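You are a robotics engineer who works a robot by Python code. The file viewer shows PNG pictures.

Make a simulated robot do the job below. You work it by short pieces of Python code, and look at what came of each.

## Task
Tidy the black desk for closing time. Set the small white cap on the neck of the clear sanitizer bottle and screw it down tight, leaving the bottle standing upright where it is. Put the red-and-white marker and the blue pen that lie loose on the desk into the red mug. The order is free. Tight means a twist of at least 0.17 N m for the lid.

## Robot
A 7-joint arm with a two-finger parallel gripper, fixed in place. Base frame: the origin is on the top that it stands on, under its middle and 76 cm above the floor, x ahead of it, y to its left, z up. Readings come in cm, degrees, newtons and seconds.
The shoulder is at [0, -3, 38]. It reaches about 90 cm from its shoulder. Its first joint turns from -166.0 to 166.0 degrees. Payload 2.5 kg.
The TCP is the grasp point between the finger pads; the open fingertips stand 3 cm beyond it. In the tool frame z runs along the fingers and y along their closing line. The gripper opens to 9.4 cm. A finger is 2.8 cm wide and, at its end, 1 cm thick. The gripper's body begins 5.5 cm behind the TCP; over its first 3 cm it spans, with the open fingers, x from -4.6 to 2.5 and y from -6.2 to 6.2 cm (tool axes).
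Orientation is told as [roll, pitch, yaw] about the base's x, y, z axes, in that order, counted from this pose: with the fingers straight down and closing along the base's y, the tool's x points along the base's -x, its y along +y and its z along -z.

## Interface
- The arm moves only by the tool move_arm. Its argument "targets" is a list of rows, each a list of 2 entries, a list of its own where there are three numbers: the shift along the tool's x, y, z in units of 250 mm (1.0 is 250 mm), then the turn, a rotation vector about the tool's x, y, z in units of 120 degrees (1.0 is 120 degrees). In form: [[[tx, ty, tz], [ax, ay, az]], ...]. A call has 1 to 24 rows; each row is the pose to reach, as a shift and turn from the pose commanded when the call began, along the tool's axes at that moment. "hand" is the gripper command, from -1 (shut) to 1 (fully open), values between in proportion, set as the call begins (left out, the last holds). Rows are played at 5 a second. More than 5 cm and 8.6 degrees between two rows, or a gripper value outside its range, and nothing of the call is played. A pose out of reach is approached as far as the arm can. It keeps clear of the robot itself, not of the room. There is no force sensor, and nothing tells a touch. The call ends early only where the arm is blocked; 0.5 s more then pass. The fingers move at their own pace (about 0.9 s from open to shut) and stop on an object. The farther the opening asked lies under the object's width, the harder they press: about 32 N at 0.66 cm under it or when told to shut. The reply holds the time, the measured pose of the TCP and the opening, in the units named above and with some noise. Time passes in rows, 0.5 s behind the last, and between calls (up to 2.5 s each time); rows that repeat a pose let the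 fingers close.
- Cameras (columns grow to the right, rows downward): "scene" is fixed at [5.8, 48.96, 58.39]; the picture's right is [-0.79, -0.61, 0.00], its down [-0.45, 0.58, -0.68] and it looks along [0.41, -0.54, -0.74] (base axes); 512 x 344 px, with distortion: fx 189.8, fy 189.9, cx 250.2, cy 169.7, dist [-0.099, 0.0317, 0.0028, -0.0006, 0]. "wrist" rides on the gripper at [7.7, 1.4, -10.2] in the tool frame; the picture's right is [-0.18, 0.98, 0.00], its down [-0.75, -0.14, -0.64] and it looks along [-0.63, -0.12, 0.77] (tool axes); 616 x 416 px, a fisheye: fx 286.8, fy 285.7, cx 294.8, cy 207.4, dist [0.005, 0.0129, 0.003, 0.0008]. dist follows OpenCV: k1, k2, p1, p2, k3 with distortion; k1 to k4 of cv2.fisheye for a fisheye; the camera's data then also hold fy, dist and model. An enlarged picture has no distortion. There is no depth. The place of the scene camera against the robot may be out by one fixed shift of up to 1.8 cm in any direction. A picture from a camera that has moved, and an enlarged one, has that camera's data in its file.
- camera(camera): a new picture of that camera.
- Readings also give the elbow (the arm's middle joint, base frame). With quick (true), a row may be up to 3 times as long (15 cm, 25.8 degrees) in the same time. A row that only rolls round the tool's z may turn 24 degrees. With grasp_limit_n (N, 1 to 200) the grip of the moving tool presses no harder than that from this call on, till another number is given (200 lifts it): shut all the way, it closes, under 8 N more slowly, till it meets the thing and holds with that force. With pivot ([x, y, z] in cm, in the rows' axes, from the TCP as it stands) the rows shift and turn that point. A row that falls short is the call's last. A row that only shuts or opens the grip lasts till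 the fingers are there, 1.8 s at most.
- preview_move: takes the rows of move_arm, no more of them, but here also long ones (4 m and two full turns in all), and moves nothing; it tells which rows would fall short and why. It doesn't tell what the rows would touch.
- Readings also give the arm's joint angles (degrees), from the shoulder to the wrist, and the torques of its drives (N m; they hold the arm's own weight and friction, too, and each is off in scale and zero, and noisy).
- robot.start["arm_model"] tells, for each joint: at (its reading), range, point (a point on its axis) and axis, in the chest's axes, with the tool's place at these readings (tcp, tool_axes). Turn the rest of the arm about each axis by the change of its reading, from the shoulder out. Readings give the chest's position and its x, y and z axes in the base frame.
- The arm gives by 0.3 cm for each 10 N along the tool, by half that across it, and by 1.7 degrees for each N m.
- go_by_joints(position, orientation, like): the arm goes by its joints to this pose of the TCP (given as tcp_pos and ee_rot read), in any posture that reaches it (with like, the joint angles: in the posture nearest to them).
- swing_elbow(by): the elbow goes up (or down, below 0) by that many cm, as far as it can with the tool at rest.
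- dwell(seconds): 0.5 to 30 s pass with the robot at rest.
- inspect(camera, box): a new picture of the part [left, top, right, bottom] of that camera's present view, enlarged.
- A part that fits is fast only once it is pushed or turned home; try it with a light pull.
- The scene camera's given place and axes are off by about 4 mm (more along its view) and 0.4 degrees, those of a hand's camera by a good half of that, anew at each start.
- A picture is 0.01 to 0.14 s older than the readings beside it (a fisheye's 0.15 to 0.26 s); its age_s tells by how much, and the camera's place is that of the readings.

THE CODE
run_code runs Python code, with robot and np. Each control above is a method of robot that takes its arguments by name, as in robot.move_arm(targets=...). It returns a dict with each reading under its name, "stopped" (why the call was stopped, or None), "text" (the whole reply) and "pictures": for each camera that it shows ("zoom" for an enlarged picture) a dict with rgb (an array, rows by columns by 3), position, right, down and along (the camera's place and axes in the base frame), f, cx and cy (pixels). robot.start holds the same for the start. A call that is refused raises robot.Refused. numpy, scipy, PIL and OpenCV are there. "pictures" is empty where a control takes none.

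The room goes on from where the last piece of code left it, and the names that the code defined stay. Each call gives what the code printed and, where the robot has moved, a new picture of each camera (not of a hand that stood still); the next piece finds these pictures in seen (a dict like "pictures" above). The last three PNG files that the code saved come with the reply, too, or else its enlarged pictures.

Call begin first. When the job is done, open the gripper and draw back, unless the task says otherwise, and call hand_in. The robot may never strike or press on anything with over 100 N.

Request:
begin()

```text
The code runs in /workdir/runs/start0.
t: 0.0
tcp_pos: [46.09, 0.33, 36.17]
ee_rot: [-0.1, 0.0, 0.0]
width: 9.39
joint angles: [-3.6, 21.3, 0.4, 100.9, -0.2, 57.8, 4.1]
joint torques: [0.01, -14.48, -0.05, -5.39, 0.07, -0.02, -0.12]
elbow: [16.91, -1.75, 70.72]
chest position: [-0.07, 0.0, 38.05]
chest axes: [[1.0, 0.0004, 0.0], [-0.0004, 1.0, 0.0], [0.0, 0.0, 1.0]]
at 0 s; pictures: scene, wrist
```

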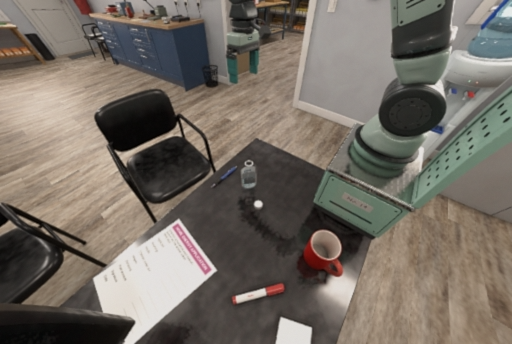

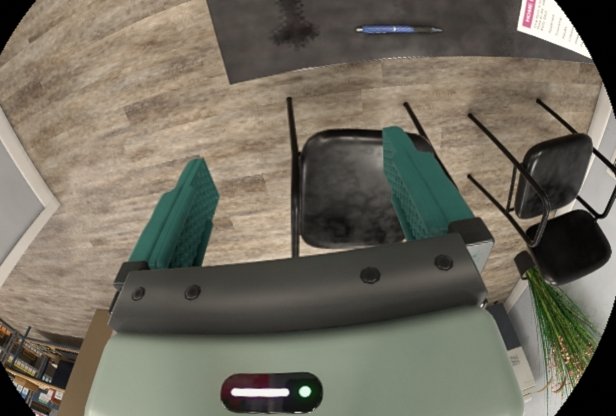

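```python
print({k:v for k,v in robot.start.items() if k not in('pictures','text')})
for k,p in robot.start['pictures'].items():
    print(k,{a:b for a,b in p.items() if a!='rgb'})
from PIL import Image
r=robot.inspect(camera='scene',box=[190,130,370,340])
print({a:b for a,b in r['pictures']['zoom'].items() if a!='rgb'}, r['pictures']['zoom']['rgb'].shape)
Image.fromarray(r['pictures']['zoom']['rgb']).save('a.png')
r=robot.inspect(camera='scene',box=[200,150,290,220])
Image.fromarray(r['pictures']['zoom']['rgb']).save('b.png')
Image.fromarray(robot.start['pictures']['scene']['rgb']).resize((1536,1032),Image.LANCZOS).save('c.png')
```

```text
{'stopped': None, 't': 0.0, 'tcp_pos': [46.09, 0.33, 36.17], 'ee_rot': [-0.1, 0.0, 0.0], 'width': 9.39, 'joint angles': [-3.6, 21.3, 0.4, 100.9, -0.2, 57.8, 4.1], 'joint torques': [0.01, -14.48, -0.05, -5.39, 0.07, -0.02, -0.12], 'elbow': [16.91, -1.75, 70.72], 'chest position': [-0.07, 0.0, 38.05], 'chest axes': [[1.0, 0.0004, 0.0], [-0.0004, 1.0, 0.0], [0.0, 0.0, 1.0]], 'arm_model': {'at': [-3.62, 21.34, 0.44, 100.89, -0.19, 57.77, 4.11], 'range': [[-164.0, 164.0], [-84.0, 118.0], [-147.0, 147.0], [2.0, 147.0], [-164.0, 164.0], [-115.0, 115.0], [-172.0, 172.0]], 'point': [[0.0, -3.0, -11.0], [0.0, -3.0, 0.0], [3.98, -2.75, 10.22], [16.75, -1.91, 32.71], [27.48, -1.15, 30.33], [46.09, 0.19, 18.56], [46.09, 0.19, 11.56]], 'axis': [[0.0, 0.0, -1.0], [-0.0632, 0.998, 0.0], [0.3632, 0.023, 0.9314], [-0.0702, 0.9975, 0.0028], [0.8437, 0.0609, -0.5333], [-0.072, 0.9974, 0.0], [0.0, 0.0, -1.0]], 'slides': [False, False, False, False, False, False, False], 'tcp': [46.09, 0.19, -1.94], 'tool_axes': [[-1.0, -0.0003, 0.0], [-0.0003, 1.0, 0.0], [0.0, 0.0, -1.0]]}}
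scene {'position': array([ 5.8 , 48.96, 58.39]), 'right': array([-0.7924, -0.61  ,  0.    ]), 'down': array([-0.449 ,  0.5833, -0.6769]), 'along': array([ 0.4129, -0.5364, -0.7361]), 'f': 189.8, 'cx': 250.2, 'cy': 169.7, 'fy': 189.9, 'dist': array([-0.099 ,  0.0317,  0.0028, -0.0006,  0.    ]), 'model': 'radial', 'age_s': 0.026}
wrist {'position': array([38.34,  1.54, 46.36]), 'right': array([ 0.1834,  0.983 , -0.    ]), 'down': array([ 0.7536, -0.1406,  0.6421]), 'along': array([ 0.6312, -0.1179, -0.7666]), 'f': 286.8, 'cx': 294.8, 'cy': 207.4, 'fy': 285.7, 'dist': array([0.005 , 0.0129, 0.003 , 0.0008]), 'model': 'fisheye', 'age_s': 0.205}
{'position': array([ 5.8 , 48.96, 58.39]), 'right': array([-0.7924, -0.61  ,  0.    ]), 'down': array([-0.449 ,  0.5833, -0.6769]), 'along': array([ 0.4129, -0.5364, -0.7361]), 'f': 292.5, 'cx': 205.7, 'cy': 64.1, 'age_s': 0.026} (346, 512, 3)
at 0 s; pictures: a.png, b.png, c.png
```

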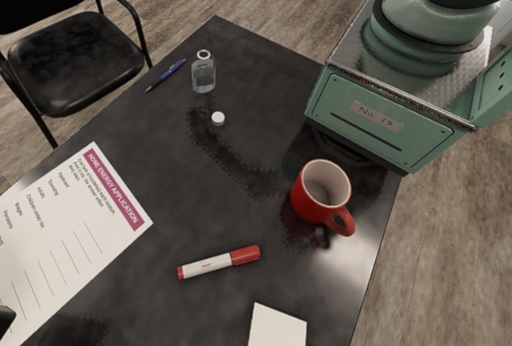

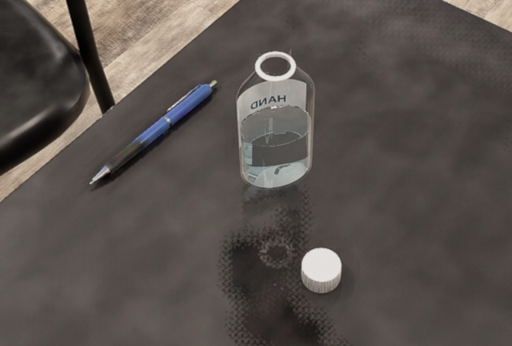

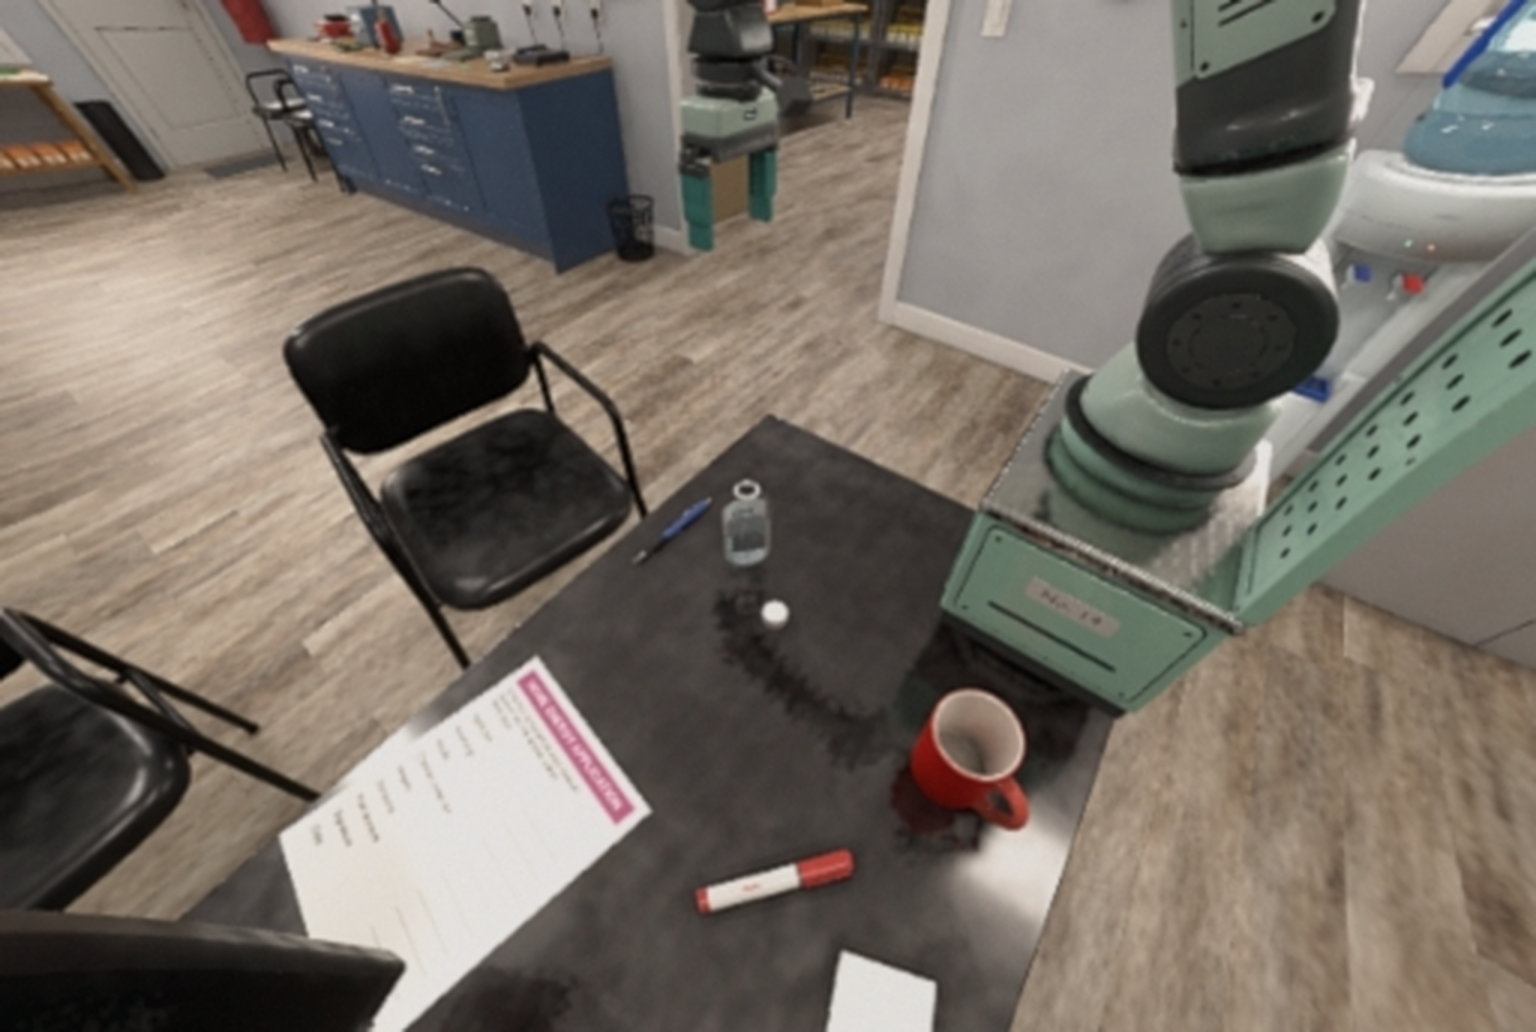

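```python
import cv2
from scipy.spatial.transform import Rotation as Rot
def ray(p,u,v):
    m=p.get('model')
    K=np.array([[p['f'],0,p['cx']],[0,p.get('fy',p['f']),p['cy']],[0,0,1.]])
    pt=np.array([[[u,v]]],float)
    if m=='fisheye': x,y=cv2.fisheye.undistortPoints(pt,K,np.array(p['dist']))[0,0]
    elif m=='radial': x,y=cv2.undistortPointsIter(pt,K,np.array(p['dist']),None,None,(3,100,1e-9))[0,0]
    else: x,y=(u-p['cx'])/p['f'],(v-p['cy'])/p.get('fy',p['f'])
    d=x*np.array(p['right'])+y*np.array(p['down'])+np.array(p['along'])
    return np.array(p['position'],float),d/np.linalg.norm(d)
def onz(p,u,v,z=0):
    o,d=ray(p,u,v); return o+d*(z-o[2])/d[2]
def proj(p,P):
    P=np.atleast_2d(np.array(P,float))-p['position']
    X=np.stack([P@p['right'],P@p['down'],P@p['along']],1)
    K=np.array([[p['f'],0,p['cx']],[0,p.get('fy',p['f']),p['cy']],[0,0,1.]])
    m=p.get('model')
    if m=='fisheye': return cv2.fisheye.projectPoints(X[None],np.zeros(3),np.zeros(3),K,np.array(p['dist']))[0][0]
    return cv2.projectPoints(X,np.zeros(3),np.zeros(3),K,np.array(p['dist']) if m else None)[0][:,0]
def tri(rays):
    A=np.zeros((3,3));b=np.zeros(3)
    for o,d in rays:
        M=np.eye(3)-np.outer(d,d);A+=M;b+=M@o
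    P=np.linalg.solve(A,b)
    return P,[float(np.linalg.norm(np.cross(P-o,d))) for o,d in rays]
np.set_printoptions(precision=2,suppress=True)
S=robot.start['pictures']['scene'];W=robot.start['pictures']['wrist']
for n,(u,v) in dict(cap=(775,612),bot=(746,555),pentip=(635,562),penend=(711,500),mk1=(700,900),mk2=(853,862),mug=(955,790),corner=(772,416),ped1=(944,610),ped2=(1120,715),paper=(538,657),paper2=(652,811)).items():
    print(n,onz(S,u/3-.33,v/3-.33,0))
print(tri([ray(S,635/3-.33,562/3-.33),ray(W,442,31)]))
print(tri([ray(S,711/3-.33,500/3-.33),ray(W,356,30)]))
print(tri([ray(S,772/3-.33,416/3-.33),ray(W,230,83)]))
print(tri([ray(S,538/3-.33,657/3-.33),ray(W,517,31)]))
```

```text
cap [26.21 17.84 -0.  ]
bot [34.3  13.13 -0.  ]
pentip [44.93 22.78  0.  ]
penend [44.3   8.38 -0.  ]
mk1 [13.88 45.85  0.  ]
mk2 [ 4.8  35.13  0.  ]
mug [ 0.01 23.72  0.  ]
corner [ 48.75 -12.36   0.  ]
ped1 [10.01  5.18 -0.  ]
ped2 [-11.53   5.82   0.  ]
paper [44.02 39.33  0.  ]
paper2 [22.33 43.06  0.  ]
(array([43.82, 23.66,  1.86]), [0.12431765671552475, 0.12431765671550421])
(array([43.04,  9.76,  1.96]), [0.03671214358139116, 0.0367121435813739])
(array([ 47.87, -10.85,   1.36]), [0.15085134910028727, 0.1508513491002935])
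(array([43.4 , 39.53,  1.07]), [0.08026391199149, 0.08026391199148199])
at 0 s; pictures: none, as the robot has not moved
```

```python
R0=np.diag([-1.,1,-1])
def Rof(rpy): return Rot.from_euler('xyz',rpy,degrees=True).as_matrix()@R0
def rpyof(R): return Rot.from_matrix(R@R0.T).as_euler('xyz',degrees=True)
class C: pass
cmd=C(); cmd.p=np.array([46.05,0.25,36.13]); cmd.R=Rof([0,0,0]); cmd.last=None
def rows_to(p,R,step=3.0,ang=7.0,p0=None,Ra=None):
    p0=cmd.p if p0 is None else p0; Ra=cmd.R if Ra is None else Ra
    p=np.array(p,float)
    rv=Rot.from_matrix(Ra.T@R).as_rotvec()
    n=int(max(1,np.ceil(np.linalg.norm(p-p0)/step),np.ceil(np.degrees(np.linalg.norm(rv))/ang)))
    return [(p0+(p-p0)*i/n, Ra@Rot.from_rotvec(rv*i/n).as_matrix()) for i in range(1,n+1)]
def rel(poses):
    return [[list(map(float,cmd.R.T@(p-cmd.p)/25)),list(map(float,np.degrees(Rot.from_matrix(cmd.R.T@R).as_rotvec())/120))] for p,R in poses]
def show(r):
    print('t',r['t'],'tcp',r['tcp_pos'],'rot',r['ee_rot'],'w',r['width'],'| cmd',cmd.p,rpyof(cmd.R),'| q',r['joint angles'],'tq',r['joint torques'],'stopped',r['stopped'])
def play(poses,quiet=False,**kw):
    i=0
    while i<len(poses):
        ch=poses[i:i+16]; i+=16
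        r=robot.move_arm(targets=rel(ch),**kw)
        cmd.p,cmd.R=np.array(ch[-1][0],float),ch[-1][1]; cmd.last=r
        if r['stopped']:
            print('STOPPED',r['text']); cmd.p=np.array(r['tcp_pos']);cmd.R=Rof(r['ee_rot']); raise RuntimeError('stopped')
    if not quiet: show(r)
    return r
def go(p=None,R=None,step=3.0,ang=7.0,hold=0,**kw):
    p=cmd.p if p is None else p
    R=cmd.R if R is None else (Rof(R) if np.ndim(R)==1 else R)
    ps=rows_to(p,R,step,ang); ps+= [ps[-1]]*hold
    return play(ps,**kw)
def prev(p,R):
    R=Rof(R) if np.ndim(R)==1 else R
    print(robot.preview_move(targets=rel([(np.array(p,float),R)]))['text'])
pics={}
def snap(name,cam='wrist',box=None,save=True,scale=1):
    r=robot.camera(camera=cam) if box is None else robot.inspect(camera=cam,box=[int(b) for b in box])
    p=r['pictures'][cam if box is None else 'zoom']; pics[name]=p
    if save:
        im=Image.fromarray(p['rgb'])
        if scale!=1: im=im.resize((im.width*scale,im.height*scale),Image.BICUBIC)
        im.save(name+'.png')
    return p
r=go([28,14,24],[0,0,0])
print(r['text'])
```

```text
t 2.3 tcp [28.13, 13.97, 23.94] rot [-0.2, -0.1, 0.0] w 9.39 | cmd [28. 14. 24.] [0. 0. 0.] | q [-26.9, 18.0, 5.0, 135.1, -3.6, 26.9, 34.9] tq [0.43, -11.83, 0.45, -3.39, 0.13, 0.09, -0.17] stopped None
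t: 2.3
tcp_pos: [28.13, 13.97, 23.94]
ee_rot: [-0.2, -0.1, 0.0]
width: 9.39
joint angles: [-26.9, 18.0, 5.0, 135.1, -3.6, 26.9, 34.9]
joint torques: [0.43, -11.83, 0.45, -3.39, 0.13, 0.09, -0.17]
elbow: [13.09, 4.08, 71.79]
joints allow a turn about the tool's z of: [210.0, -270.0]
chest position: [-0.07, 0.0, 38.05]
chest axes: [[1.0, 0.0, 0.0], [0.0, 1.0, 0.0], [0.0, 0.0, 1.0]]
at 2 s; pictures: scene, wrist
```

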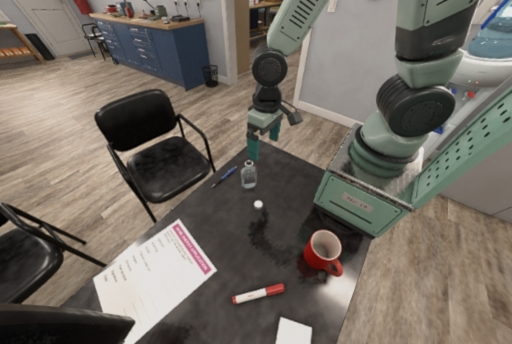

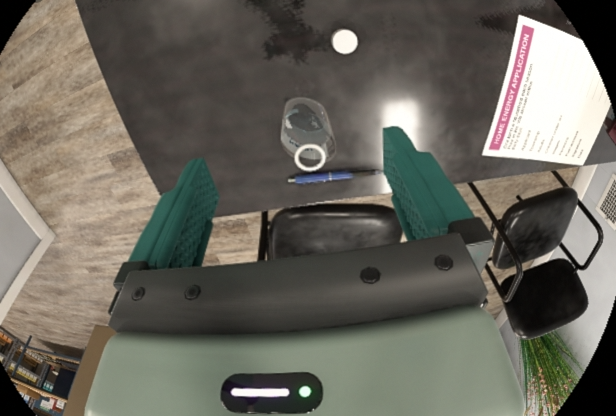

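```python
snap('w1',save=False); p=snap('z1',box=[240,15,400,200]); print({a:b for a,b in p.items() if a!='rgb'},p['rgb'].shape)
go([29,2,23],[0,0,0]); snap('w2',save=False); 
uv=proj(pics['w2'],[[33,14,9],[25,18,1],[43,16,0]]);print(uv)
p=snap('z2',box=[310,15,510,215]);print({a:b for a,b in p.items() if a!='rgb'},p['rgb'].shape)
```

```text
{'position': array([20.5 , 15.41, 34.22]), 'right': array([ 0.18,  0.98, -0.  ]), 'down': array([ 0.75, -0.14,  0.64]), 'along': array([ 0.63, -0.12, -0.77]), 'f': 760.5, 'cx': 221.3, 'cy': 635.5, 'age_s': 0.194} (616, 616, 3)
t 3.8 tcp [28.96, 1.92, 22.91] rot [0.0, 0.0, 0.1] w 9.39 | cmd [29.  2. 23.] [0. 0. 0.] | q [-6.4, 16.1, 3.4, 141.9, -2.2, 22.0, 11.6] tq [-0.38, -9.72, -0.25, -2.85, -0.02, 0.07, -0.07] stopped None
[[426.57 122.96]
 [430.55  29.77]
 [411.4  160.38]]
{'position': array([21.18,  3.22, 33.29]), 'right': array([0.18, 0.98, 0.  ]), 'down': array([ 0.75, -0.14,  0.64]), 'along': array([ 0.63, -0.11, -0.77]), 'f': 572.8, 'cx': -30.7, 'cy': 588.6, 'age_s': 0.221} (616, 616, 3)
at 4 s; pictures: scene, wrist, z1.png, z2.png
```

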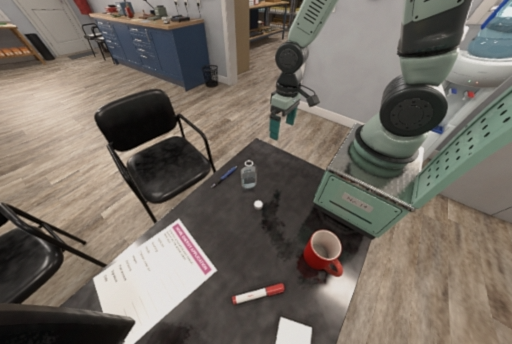

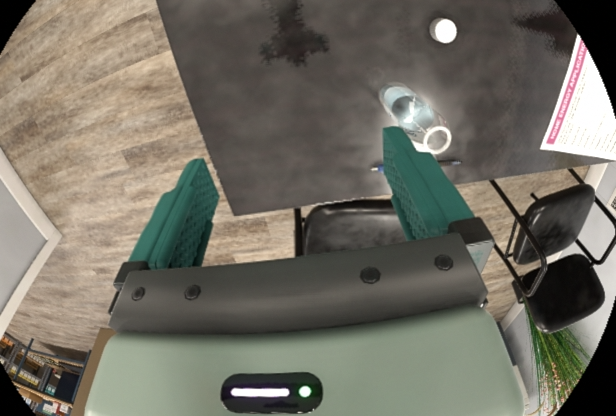

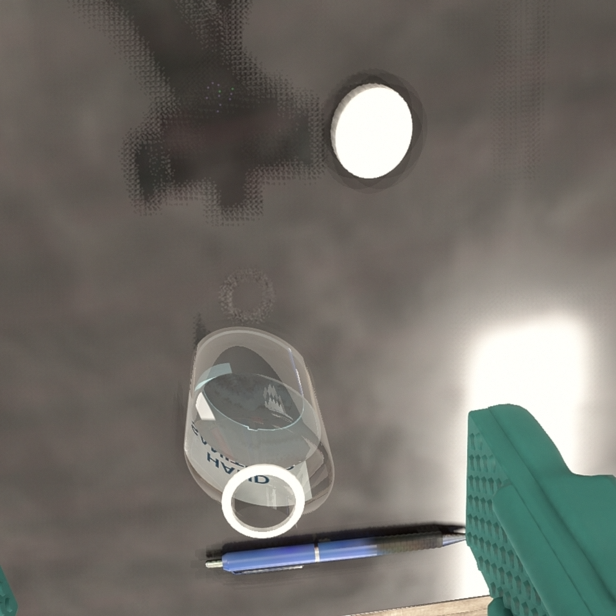

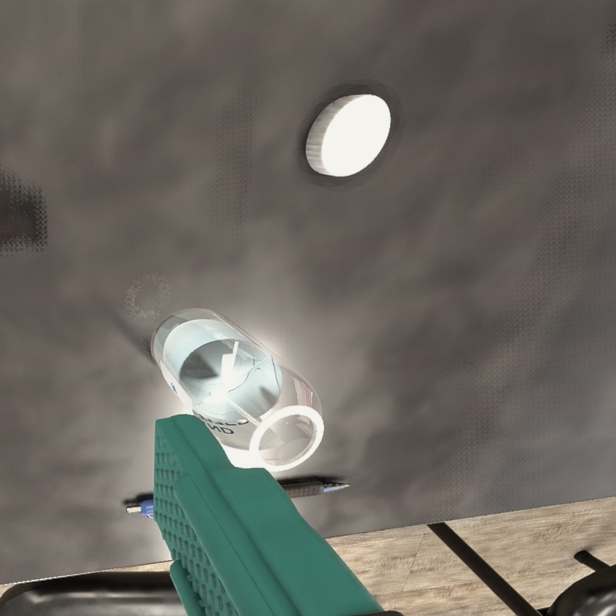

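```python
z1,z2=pics['z1'],pics['z2']
print('cap',tri([ray(z1,374,131),ray(z2,356,135)]))
print('mouth',tri([ray(z1,263,500),ray(z2,287,438)]))
print('pen end',tri([ray(z1,207,563),ray(z2,126,510)]))
print('corner',tri([ray(W,230,83),ray(pics['w2'],233,215)]))
go([30,24,22],[0,0,0]); snap('w3',save=False); 
uv=proj(pics['w3'],[[33,14,9],[25,18,1],[43,16,0]]);print(uv)
p=snap('z3',box=[130,0,370,210])
```

```text
cap (array([25.25, 20.25,  0.54]), [0.08216457105538547, 0.08216457105539036])
mouth (array([33.85, 14.35, 11.09]), [0.02417901564496764, 0.024179015644955795])
pen end (array([44.08, 10.15, -0.71]), [0.010578639623669093, 0.010578639623659555])
corner (array([ 48.24, -11.32,   0.04]), [0.19647080595904717, 0.19647080595904134])
t 5.9 tcp [30.03, 24.07, 21.75] rot [-0.2, 0.0, 0.0] w 9.39 | cmd [30. 24. 22.] [0. 0. 0.] | q [-39.1, 28.6, 3.5, 120.9, -3.4, 30.7, 45.1] tq [0.62, -14.81, 0.42, -3.03, 0.13, -0.07, -0.15] stopped None
[[198.15 151.44]
 [231.    45.68]
 [255.69 179.2 ]]
at 6 s; pictures: scene, wrist, z3.png
```

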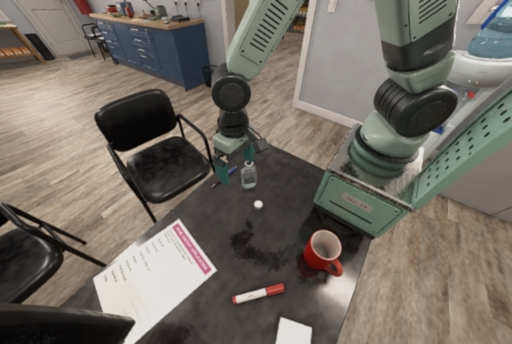

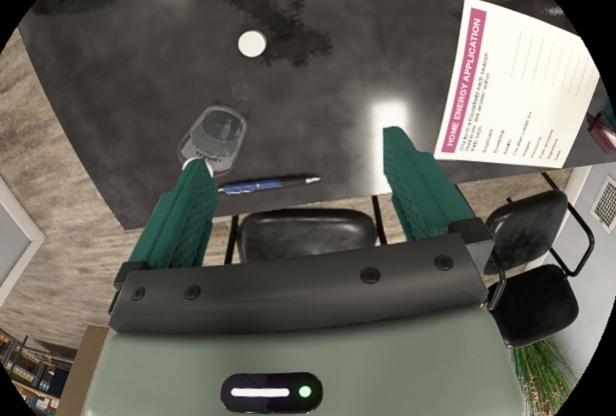

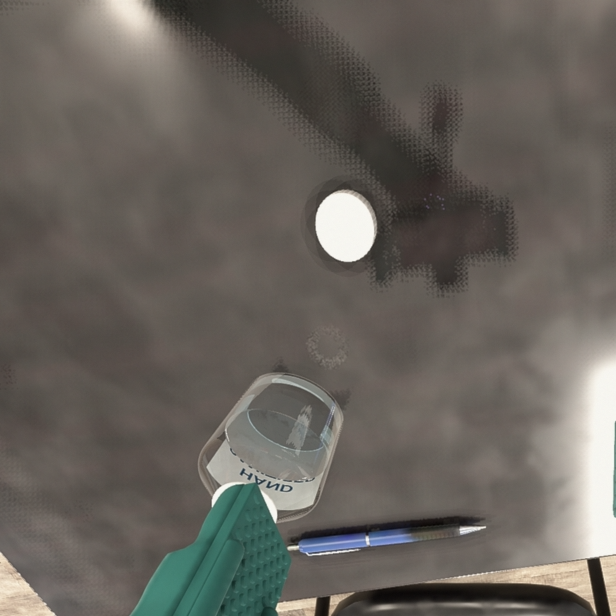

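```python
prev([20,30,26],[0,0,90])
go([20,30,26],[0,0,100]); snap('w4',scale=2)
```

```text
every row is in reach
t 9.4 tcp [20.02, 29.86, 26.06] rot [-0.1, -0.1, 100.1] w 9.39 | cmd [20. 30. 26.] [  0.   0. 100.] | q [-31.8, 24.1, 31.9, 123.5, -20.8, 37.5, -21.9] tq [0.36, -12.54, 1.89, -4.0, 0.08, 0.0, -0.15] stopped None
at 9 s; pictures: scene, wrist, w4.png
```

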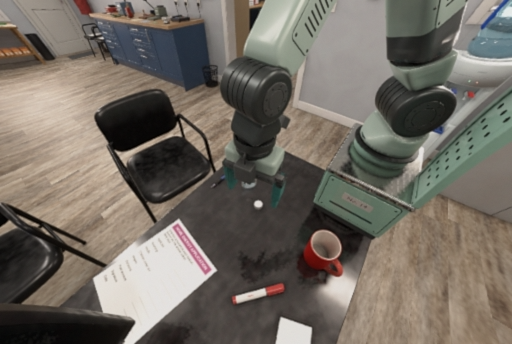

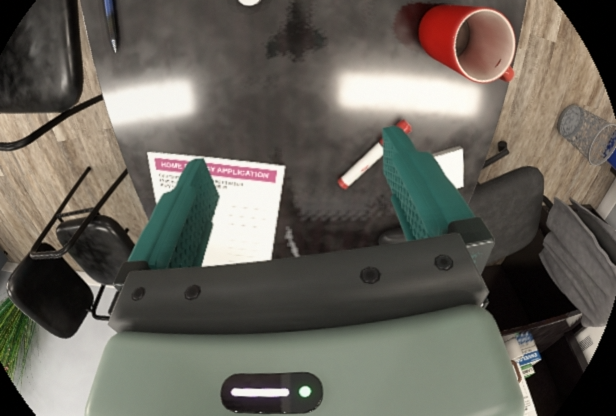

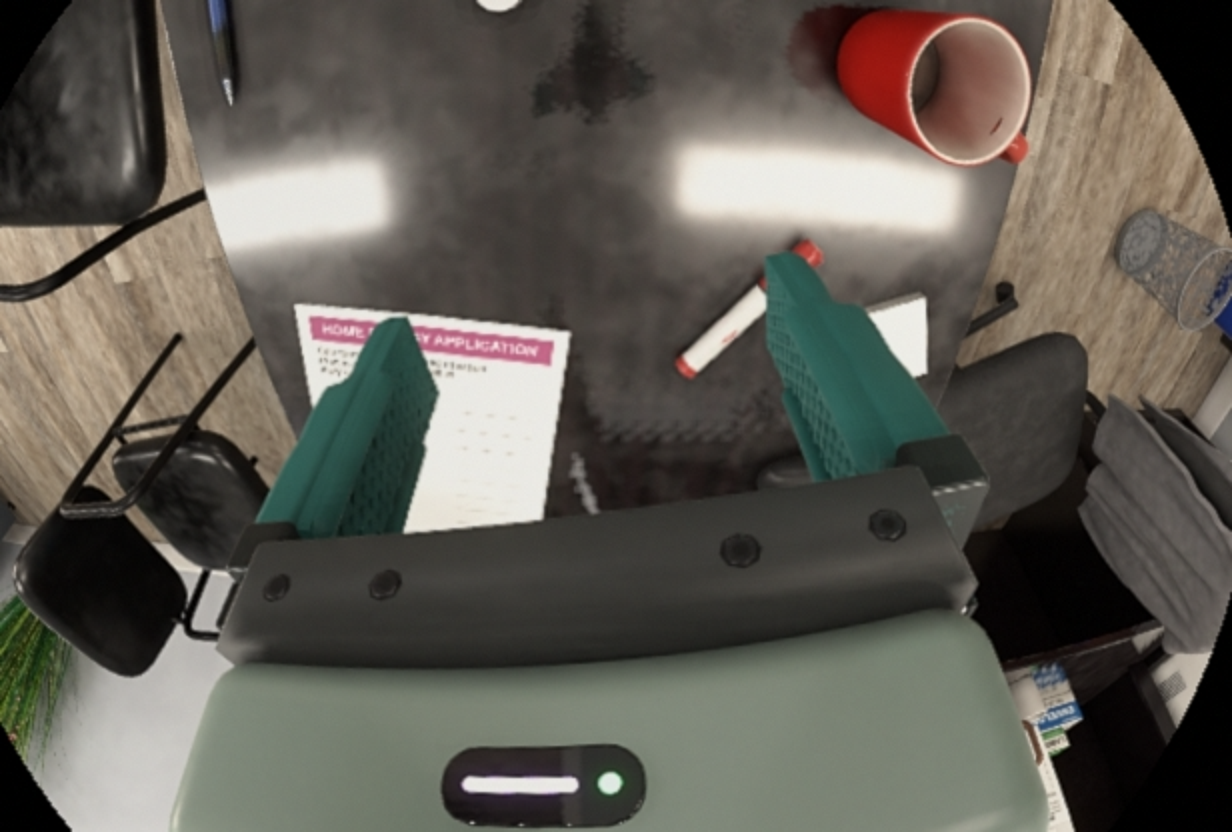

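```python
for z in (25,35,45): print(z,onz(S,134,322,z),onz(S,0,305,z),onz(S,124,343,z))
go([10,34,25],[0,0,110]); snap('w5',scale=2)
snap('z5',box=[260,0,470,200])
```

```text
25 [19.71 58.16 25.  ] [37.51 68.86 25.  ] [18.7  60.18 25.  ]
35 [15.54 55.41 35.  ] [28.01 62.9  35.  ] [14.84 56.82 35.  ]
45 [11.38 52.65 45.  ] [18.52 56.94 45.  ] [10.97 53.46 45.  ]
t 10.6 tcp [10.14, 33.83, 24.92] rot [-0.3, 0.1, 110.0] w 9.39 | cmd [10. 34. 25.] [  0.   0. 110.] | q [-46.7, 25.8, 33.8, 124.5, -24.8, 36.2, -11.8] tq [0.4, -12.36, 2.27, -3.73, 0.13, -0.08, -0.16] stopped None
at 11 s; pictures: scene, wrist, w5.png, z5.png
```

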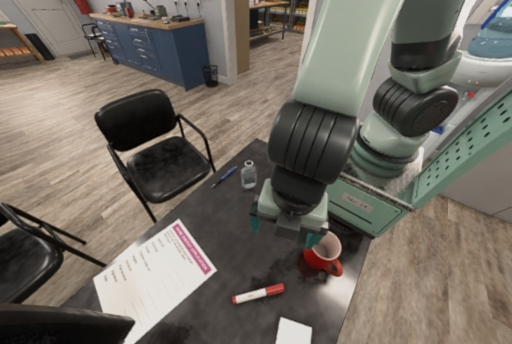

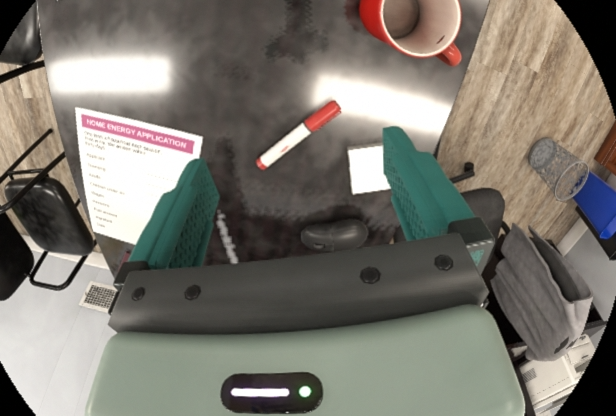

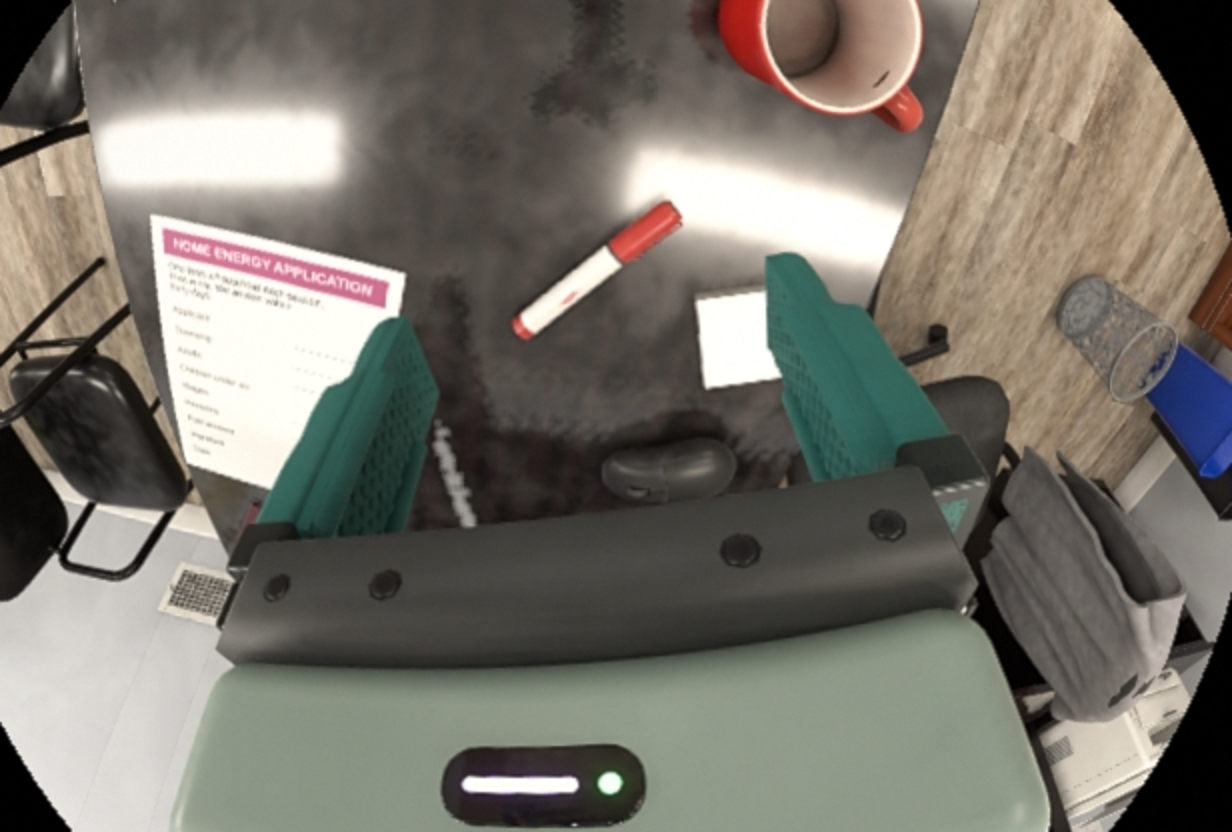

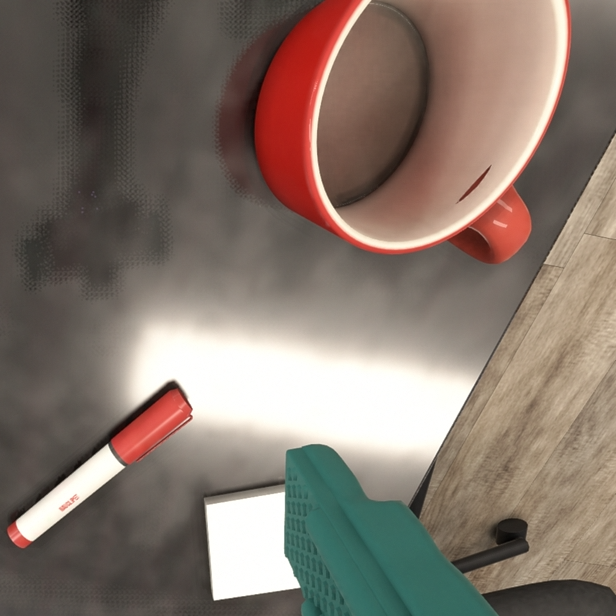

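```python
from scipy.optimize import least_squares
def fitcirc(obs,x0):
    def f(x):
        return [np.linalg.norm(onz(p,u,v,x[2])[:2]-x[:2])-x[3] for p,pts in obs for u,v in pts]
    s=least_squares(f,x0);return s.x,np.std(s.fun)
h=lambda pts:[(u/2-.25,v/2-.25) for u,v in pts]
w4,w5,z5=pics['w4'],pics['w5'],pics['z5']
print('mug',fitcirc([(w4,h([(906,85),(920,45),(965,16),(1010,35),(1031,88),(1015,140),(965,165),(920,135)])),(z5,[(311,110),(322,190),(385,253),(470,222),(540,130),(570,20),(360,0)])],[0,25,10,4]))
print('mk tail',tri([ray(w4,*h([(681,372)])[0]),ray(w5,*h([(518,331)])[0])]))
print('mk cap',tri([ray(w4,*h([(815,247)])[0]),ray(w5,*h([(676,210)])[0])]))
for z in (0.8,): print(onz(z5,13,540,z),onz(z5,185,397,z),onz(z5,120,455,z),onz(z5,110,445,z),onz(z5,127,466,z))
print('paper',tri([ray(w4,*h([(571,331)])[0]),ray(w5,*h([(406,272)])[0])]),tri([ray(w4,*h([(295,305)])[0]),ray(w5,*h([(151,215)])[0]),ray(pics['w3'],435,158),ray(pics['w1'],483,155),ray(pics['w2'],542,149)]))
print('pen tip',tri([ray(w4,*h([(231,104)])[0]),ray(pics['z3'],486,526),ray(z2,349,486)]))
print('pen end',tri([ray(z1,207,563),ray(z2,126,510),ray(pics['z3'],288,548)]))
print('note',onz(z5,206,497,.8),onz(z5,214,600,.8),'mouse',onz(w5,335,235,2))
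```

```text
mug (array([-0.17, 23.72,  7.8 ,  4.15]), np.float64(0.10247791394990281))
mk tail (array([13.05, 48.61, -0.75]), [0.016084308123921708, 0.016084308123921812])
mk cap (array([ 3.67, 37.69, -1.54]), [0.0677554681116233, 0.06775546811163774])
[12.91 47.79  0.8 ] [ 4.2  36.88  0.8 ] [ 7.12 40.83  0.8 ] [ 7.82 40.33  0.8 ] [ 6.56 41.45  0.8 ]
paper (array([21.77, 45.26, -1.61]), [0.022051708337019246, 0.02205170833701365]) (array([43.89, 41.46, -0.71]), [0.1898171592757494, 0.3825782967309955, 0.2257853941412369, 0.26659863637666215, 0.24712447377157398])
pen tip (array([44.63, 24.73, -0.34]), [0.17157031786928598, 0.12859798162449723, 0.044737185360745786])
pen end (array([43.83, 10.11, -0.25]), [0.1197778870342307, 0.061735184246689605, 0.11330699371411032])
note [ 1.28 42.64  0.8 ] [-1.58 50.33  0.8 ] mouse [-0.67 58.2   2.  ]
at 11 s; pictures: none, as the robot has not moved
```

```python
L=[];
for i in range(12):
    r=robot.camera(camera='wrist');p=r['pictures']['wrist']
    L.append(np.r_[r['tcp_pos'],r['ee_rot'],p['position'],p['along']*57.3,r['joint angles'],r['joint torques']])
L=np.array(L);np.set_printoptions(precision=3,linewidth=200);print(L.mean(0));print(L.std(0));print(L[:4]);print(r['t'],cmd.p)
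print(p['right'],p['down'],p['along'])
```

```text
Traceback (most recent call last):
  File "code9", line 4, in <module>
    L.append(np.r_[r['tcp_pos'],r['ee_rot'],p['position'],p['along']*57.3,r['joint angles'],r['joint torques']])
                   ~^^^^^^^^^^^
KeyError: 'tcp_pos'
at 11 s; pictures: none, as the robot has not moved
```

```python
print(r.keys(),r['text'])
L=[];Cc=[]
for i in range(10):
    r=robot.dwell(seconds=0.5);p=robot.camera(camera='wrist')['pictures']['wrist']
    L.append(np.r_[r['tcp_pos'],r['ee_rot'],r['joint angles'],r['joint torques']]);Cc.append(np.r_[p['position'],p['along']*57.3,p['right']*57.3])
L=np.array(L);Cc=np.array(Cc);np.set_printoptions(precision=3,linewidth=200);print(L.mean(0));print(L.std(0));print(Cc.mean(0),Cc.std(0));print(r['t'],cmd.p)
print(p['right'],p['down'],p['along'])
R=Rof(L.mean(0)[3:6]);print(R.T@(Cc.mean(0)[:3]-L.mean(0)[:3]),R.T@Cc.mean(0)[3:6]/57.3,R.T@Cc.mean(0)[6:]/57.3)
```

```text
dict_keys(['stopped', 'text', 'taken', 'pictures']) taken
[ 10.179  33.801  24.92   -0.2     0.1   109.9   -46.5    25.8    33.81  124.5   -24.7    36.1   -12.     -0.091 -12.566   2.027  -3.613   0.055   0.002  -0.119]
[0.003 0.003 0.    0.    0.    0.    0.    0.    0.03  0.    0.    0.    0.    0.079 0.085 0.057 0.072 0.016 0.009 0.014]
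[ 11.235  26.076  35.162  -5.772  36.313 -43.949 -56.534  -9.346  -0.292] [0.048 0.015 0.006 0.01  0.021 0.017 0.005 0.023 0.003]
15.7 [10. 34. 25.]
[-0.987 -0.162 -0.005] [-0.127  0.755  0.643] [-0.1    0.635 -0.766]
[  7.641   1.601 -10.234] [-0.632 -0.118  0.766] [-0.182  0.983  0.001]
at 16 s; pictures: scene, wrist
```

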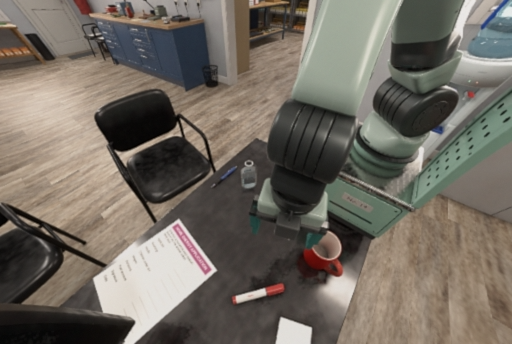

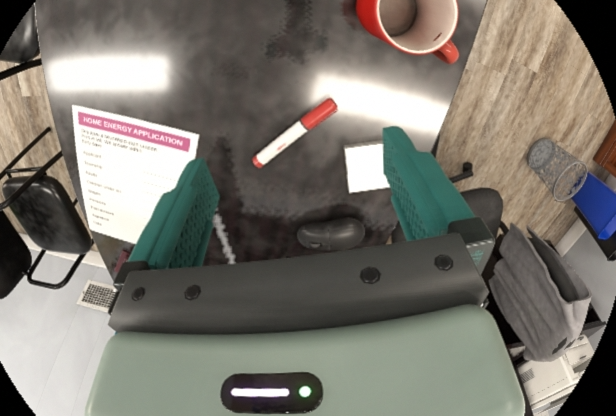

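```python
def settle(s=0.6):
    r=robot.dwell(seconds=s);cmd.last=r;return r
def zoomat(name,P,half=50,cam='wrist',save=False):
    p=robot.camera(camera=cam)['pictures'][cam]
    u,v=proj(p,P)[0];H,Wd=p['rgb'].shape[:2]
    u=min(max(u,half),Wd-half);v=min(max(v,half*0.67),H-half*0.67)
    q=snap(name,cam,[u-half,v-half*0.67,u+half,v+half*0.67],save=save); q['rd']=cmd.last; return q
CAP=np.array([25.3,20.2,1.]);MOUTH=np.array([33.9,14.4,11.])
snap('m5',save=False);pics['m5']['rd']=cmd.last
views=[([27,19,22],110),([27,17,21],55),([27,16,21],0),([30,21,22],-55),([33,20,22],-115),([34,16,22],165)]
for i,(P,y) in enumerate(views):
    if i==5:
        go([30,17,24],[0,0,0],quiet=True);go([30,17,24],[0,0,90],quiet=True)
    go(P,[0,0,y],quiet=True);show(settle(0.8))
    snap(f'c{i}',save=False);pics[f'c{i}']['rd']=cmd.last
    zoomat(f'cc{i}',CAP,45);zoomat(f'cm{i}',MOUTH,45)
def sheet(names,fn,cols=3,s=1):
    ims=[pics[n]['rgb'] if isinstance(n,str) else n for n in names]
    H=max(i.shape[0] for i in ims);Wd=max(i.shape[1] for i in ims)
    rows=(len(ims)+cols-1)//cols;o=np.zeros((H*rows,Wd*cols,3),np.uint8)
    for k,i in enumerate(ims): o[k//cols*H:k//cols*H+i.shape[0],k%cols*Wd:k%cols*Wd+i.shape[1]]=i
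    im=Image.fromarray(o);im.resize((int(im.width*s),int(im.height*s)),Image.LANCZOS).save(fn)
sheet([f'c{i}' for i in range(6)],'a.png');sheet([f'cc{i}' for i in range(6)],'b.png');sheet([f'cm{i}' for i in range(6)],'c.png')
print([pics[f'cc{i}']['rgb'].shape for i in range(6)],[pics[f'cm{i}']['rgb'].shape for i in range(6)])
```

```text
t 18.6 tcp [27.0, 18.66, 21.99] rot [-0.1, -0.1, 110.0] w 9.39 | cmd [27. 19. 22.] [  0.   0. 110.] | q [-12.6, 25.5, 30.4, 132.3, -27.7, 27.9, -44.7] tq [-0.07, -12.14, 1.76, -2.95, 0.07, 0.02, -0.11] stopped None
t 21.4 tcp [27.06, 16.9, 20.99] rot [-0.1, -0.3, 55.0] w 9.39 | cmd [27. 17. 21.] [ 0.  0. 55.] | q [-23.7, 24.0, 14.5, 134.7, -15.6, 22.5, -3.5] tq [-0.04, -12.13, 0.83, -2.52, 0.05, -0.01, -0.13] stopped None
t 24.1 tcp [26.99, 15.9, 20.94] rot [0.0, -0.3, 0.1] w 9.39 | cmd [27. 16. 21.] [ 0.  0. -0.] | q [-35.0, 22.8, 0.1, 135.9, -0.7, 21.1, 35.5] tq [0.0, -11.96, 0.09, -2.62, 0.04, -0.03, -0.1] stopped None
t 26.9 tcp [30.08, 20.93, 21.92] rot [-0.1, 0.1, -54.9] w 9.39 | cmd [30. 21. 22.] [  0.   0. -55.] | q [-50.5, 27.1, -14.3, 125.0, 13.6, 29.4, 80.5] tq [-0.07, -13.78, -0.95, -3.31, 0.06, -0.04, -0.11] stopped None
t 29.9 tcp [32.97, 19.84, 22.01] rot [-0.2, 0.0, -115.0] w 9.39 | cmd [33. 20. 22.] [   0.    0. -115.] | q [-59.1, 31.2, -29.8, 121.6, 27.9, 33.8, 124.2] tq [-0.02, -14.1, -2.33, -3.53, 0.08, -0.05, -0.15] stopped None
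t 40.6 tcp [34.08, 15.97, 22.05] rot [-0.1, -0.1, 164.7] w 9.39 | cmd [34. 16. 22.] [  0.   0. 165.] | q [2.0, 32.4, 37.8, 123.8, -34.9, 34.7, -103.7] tq [-0.03, -13.71, 2.79, -3.14, 0.06, -0.04, -0.1] stopped None
[(616, 616, 3), (616, 616, 3), (616, 616, 3), (616, 616, 3), (616, 616, 3), (616, 616, 3)] [(616, 616, 3), (616, 616, 3), (616, 616, 3), (616, 616, 3), (616, 616, 3), (616, 616, 3)]
at 41 s; pictures: scene, wrist, a.png, b.png, c.png
```

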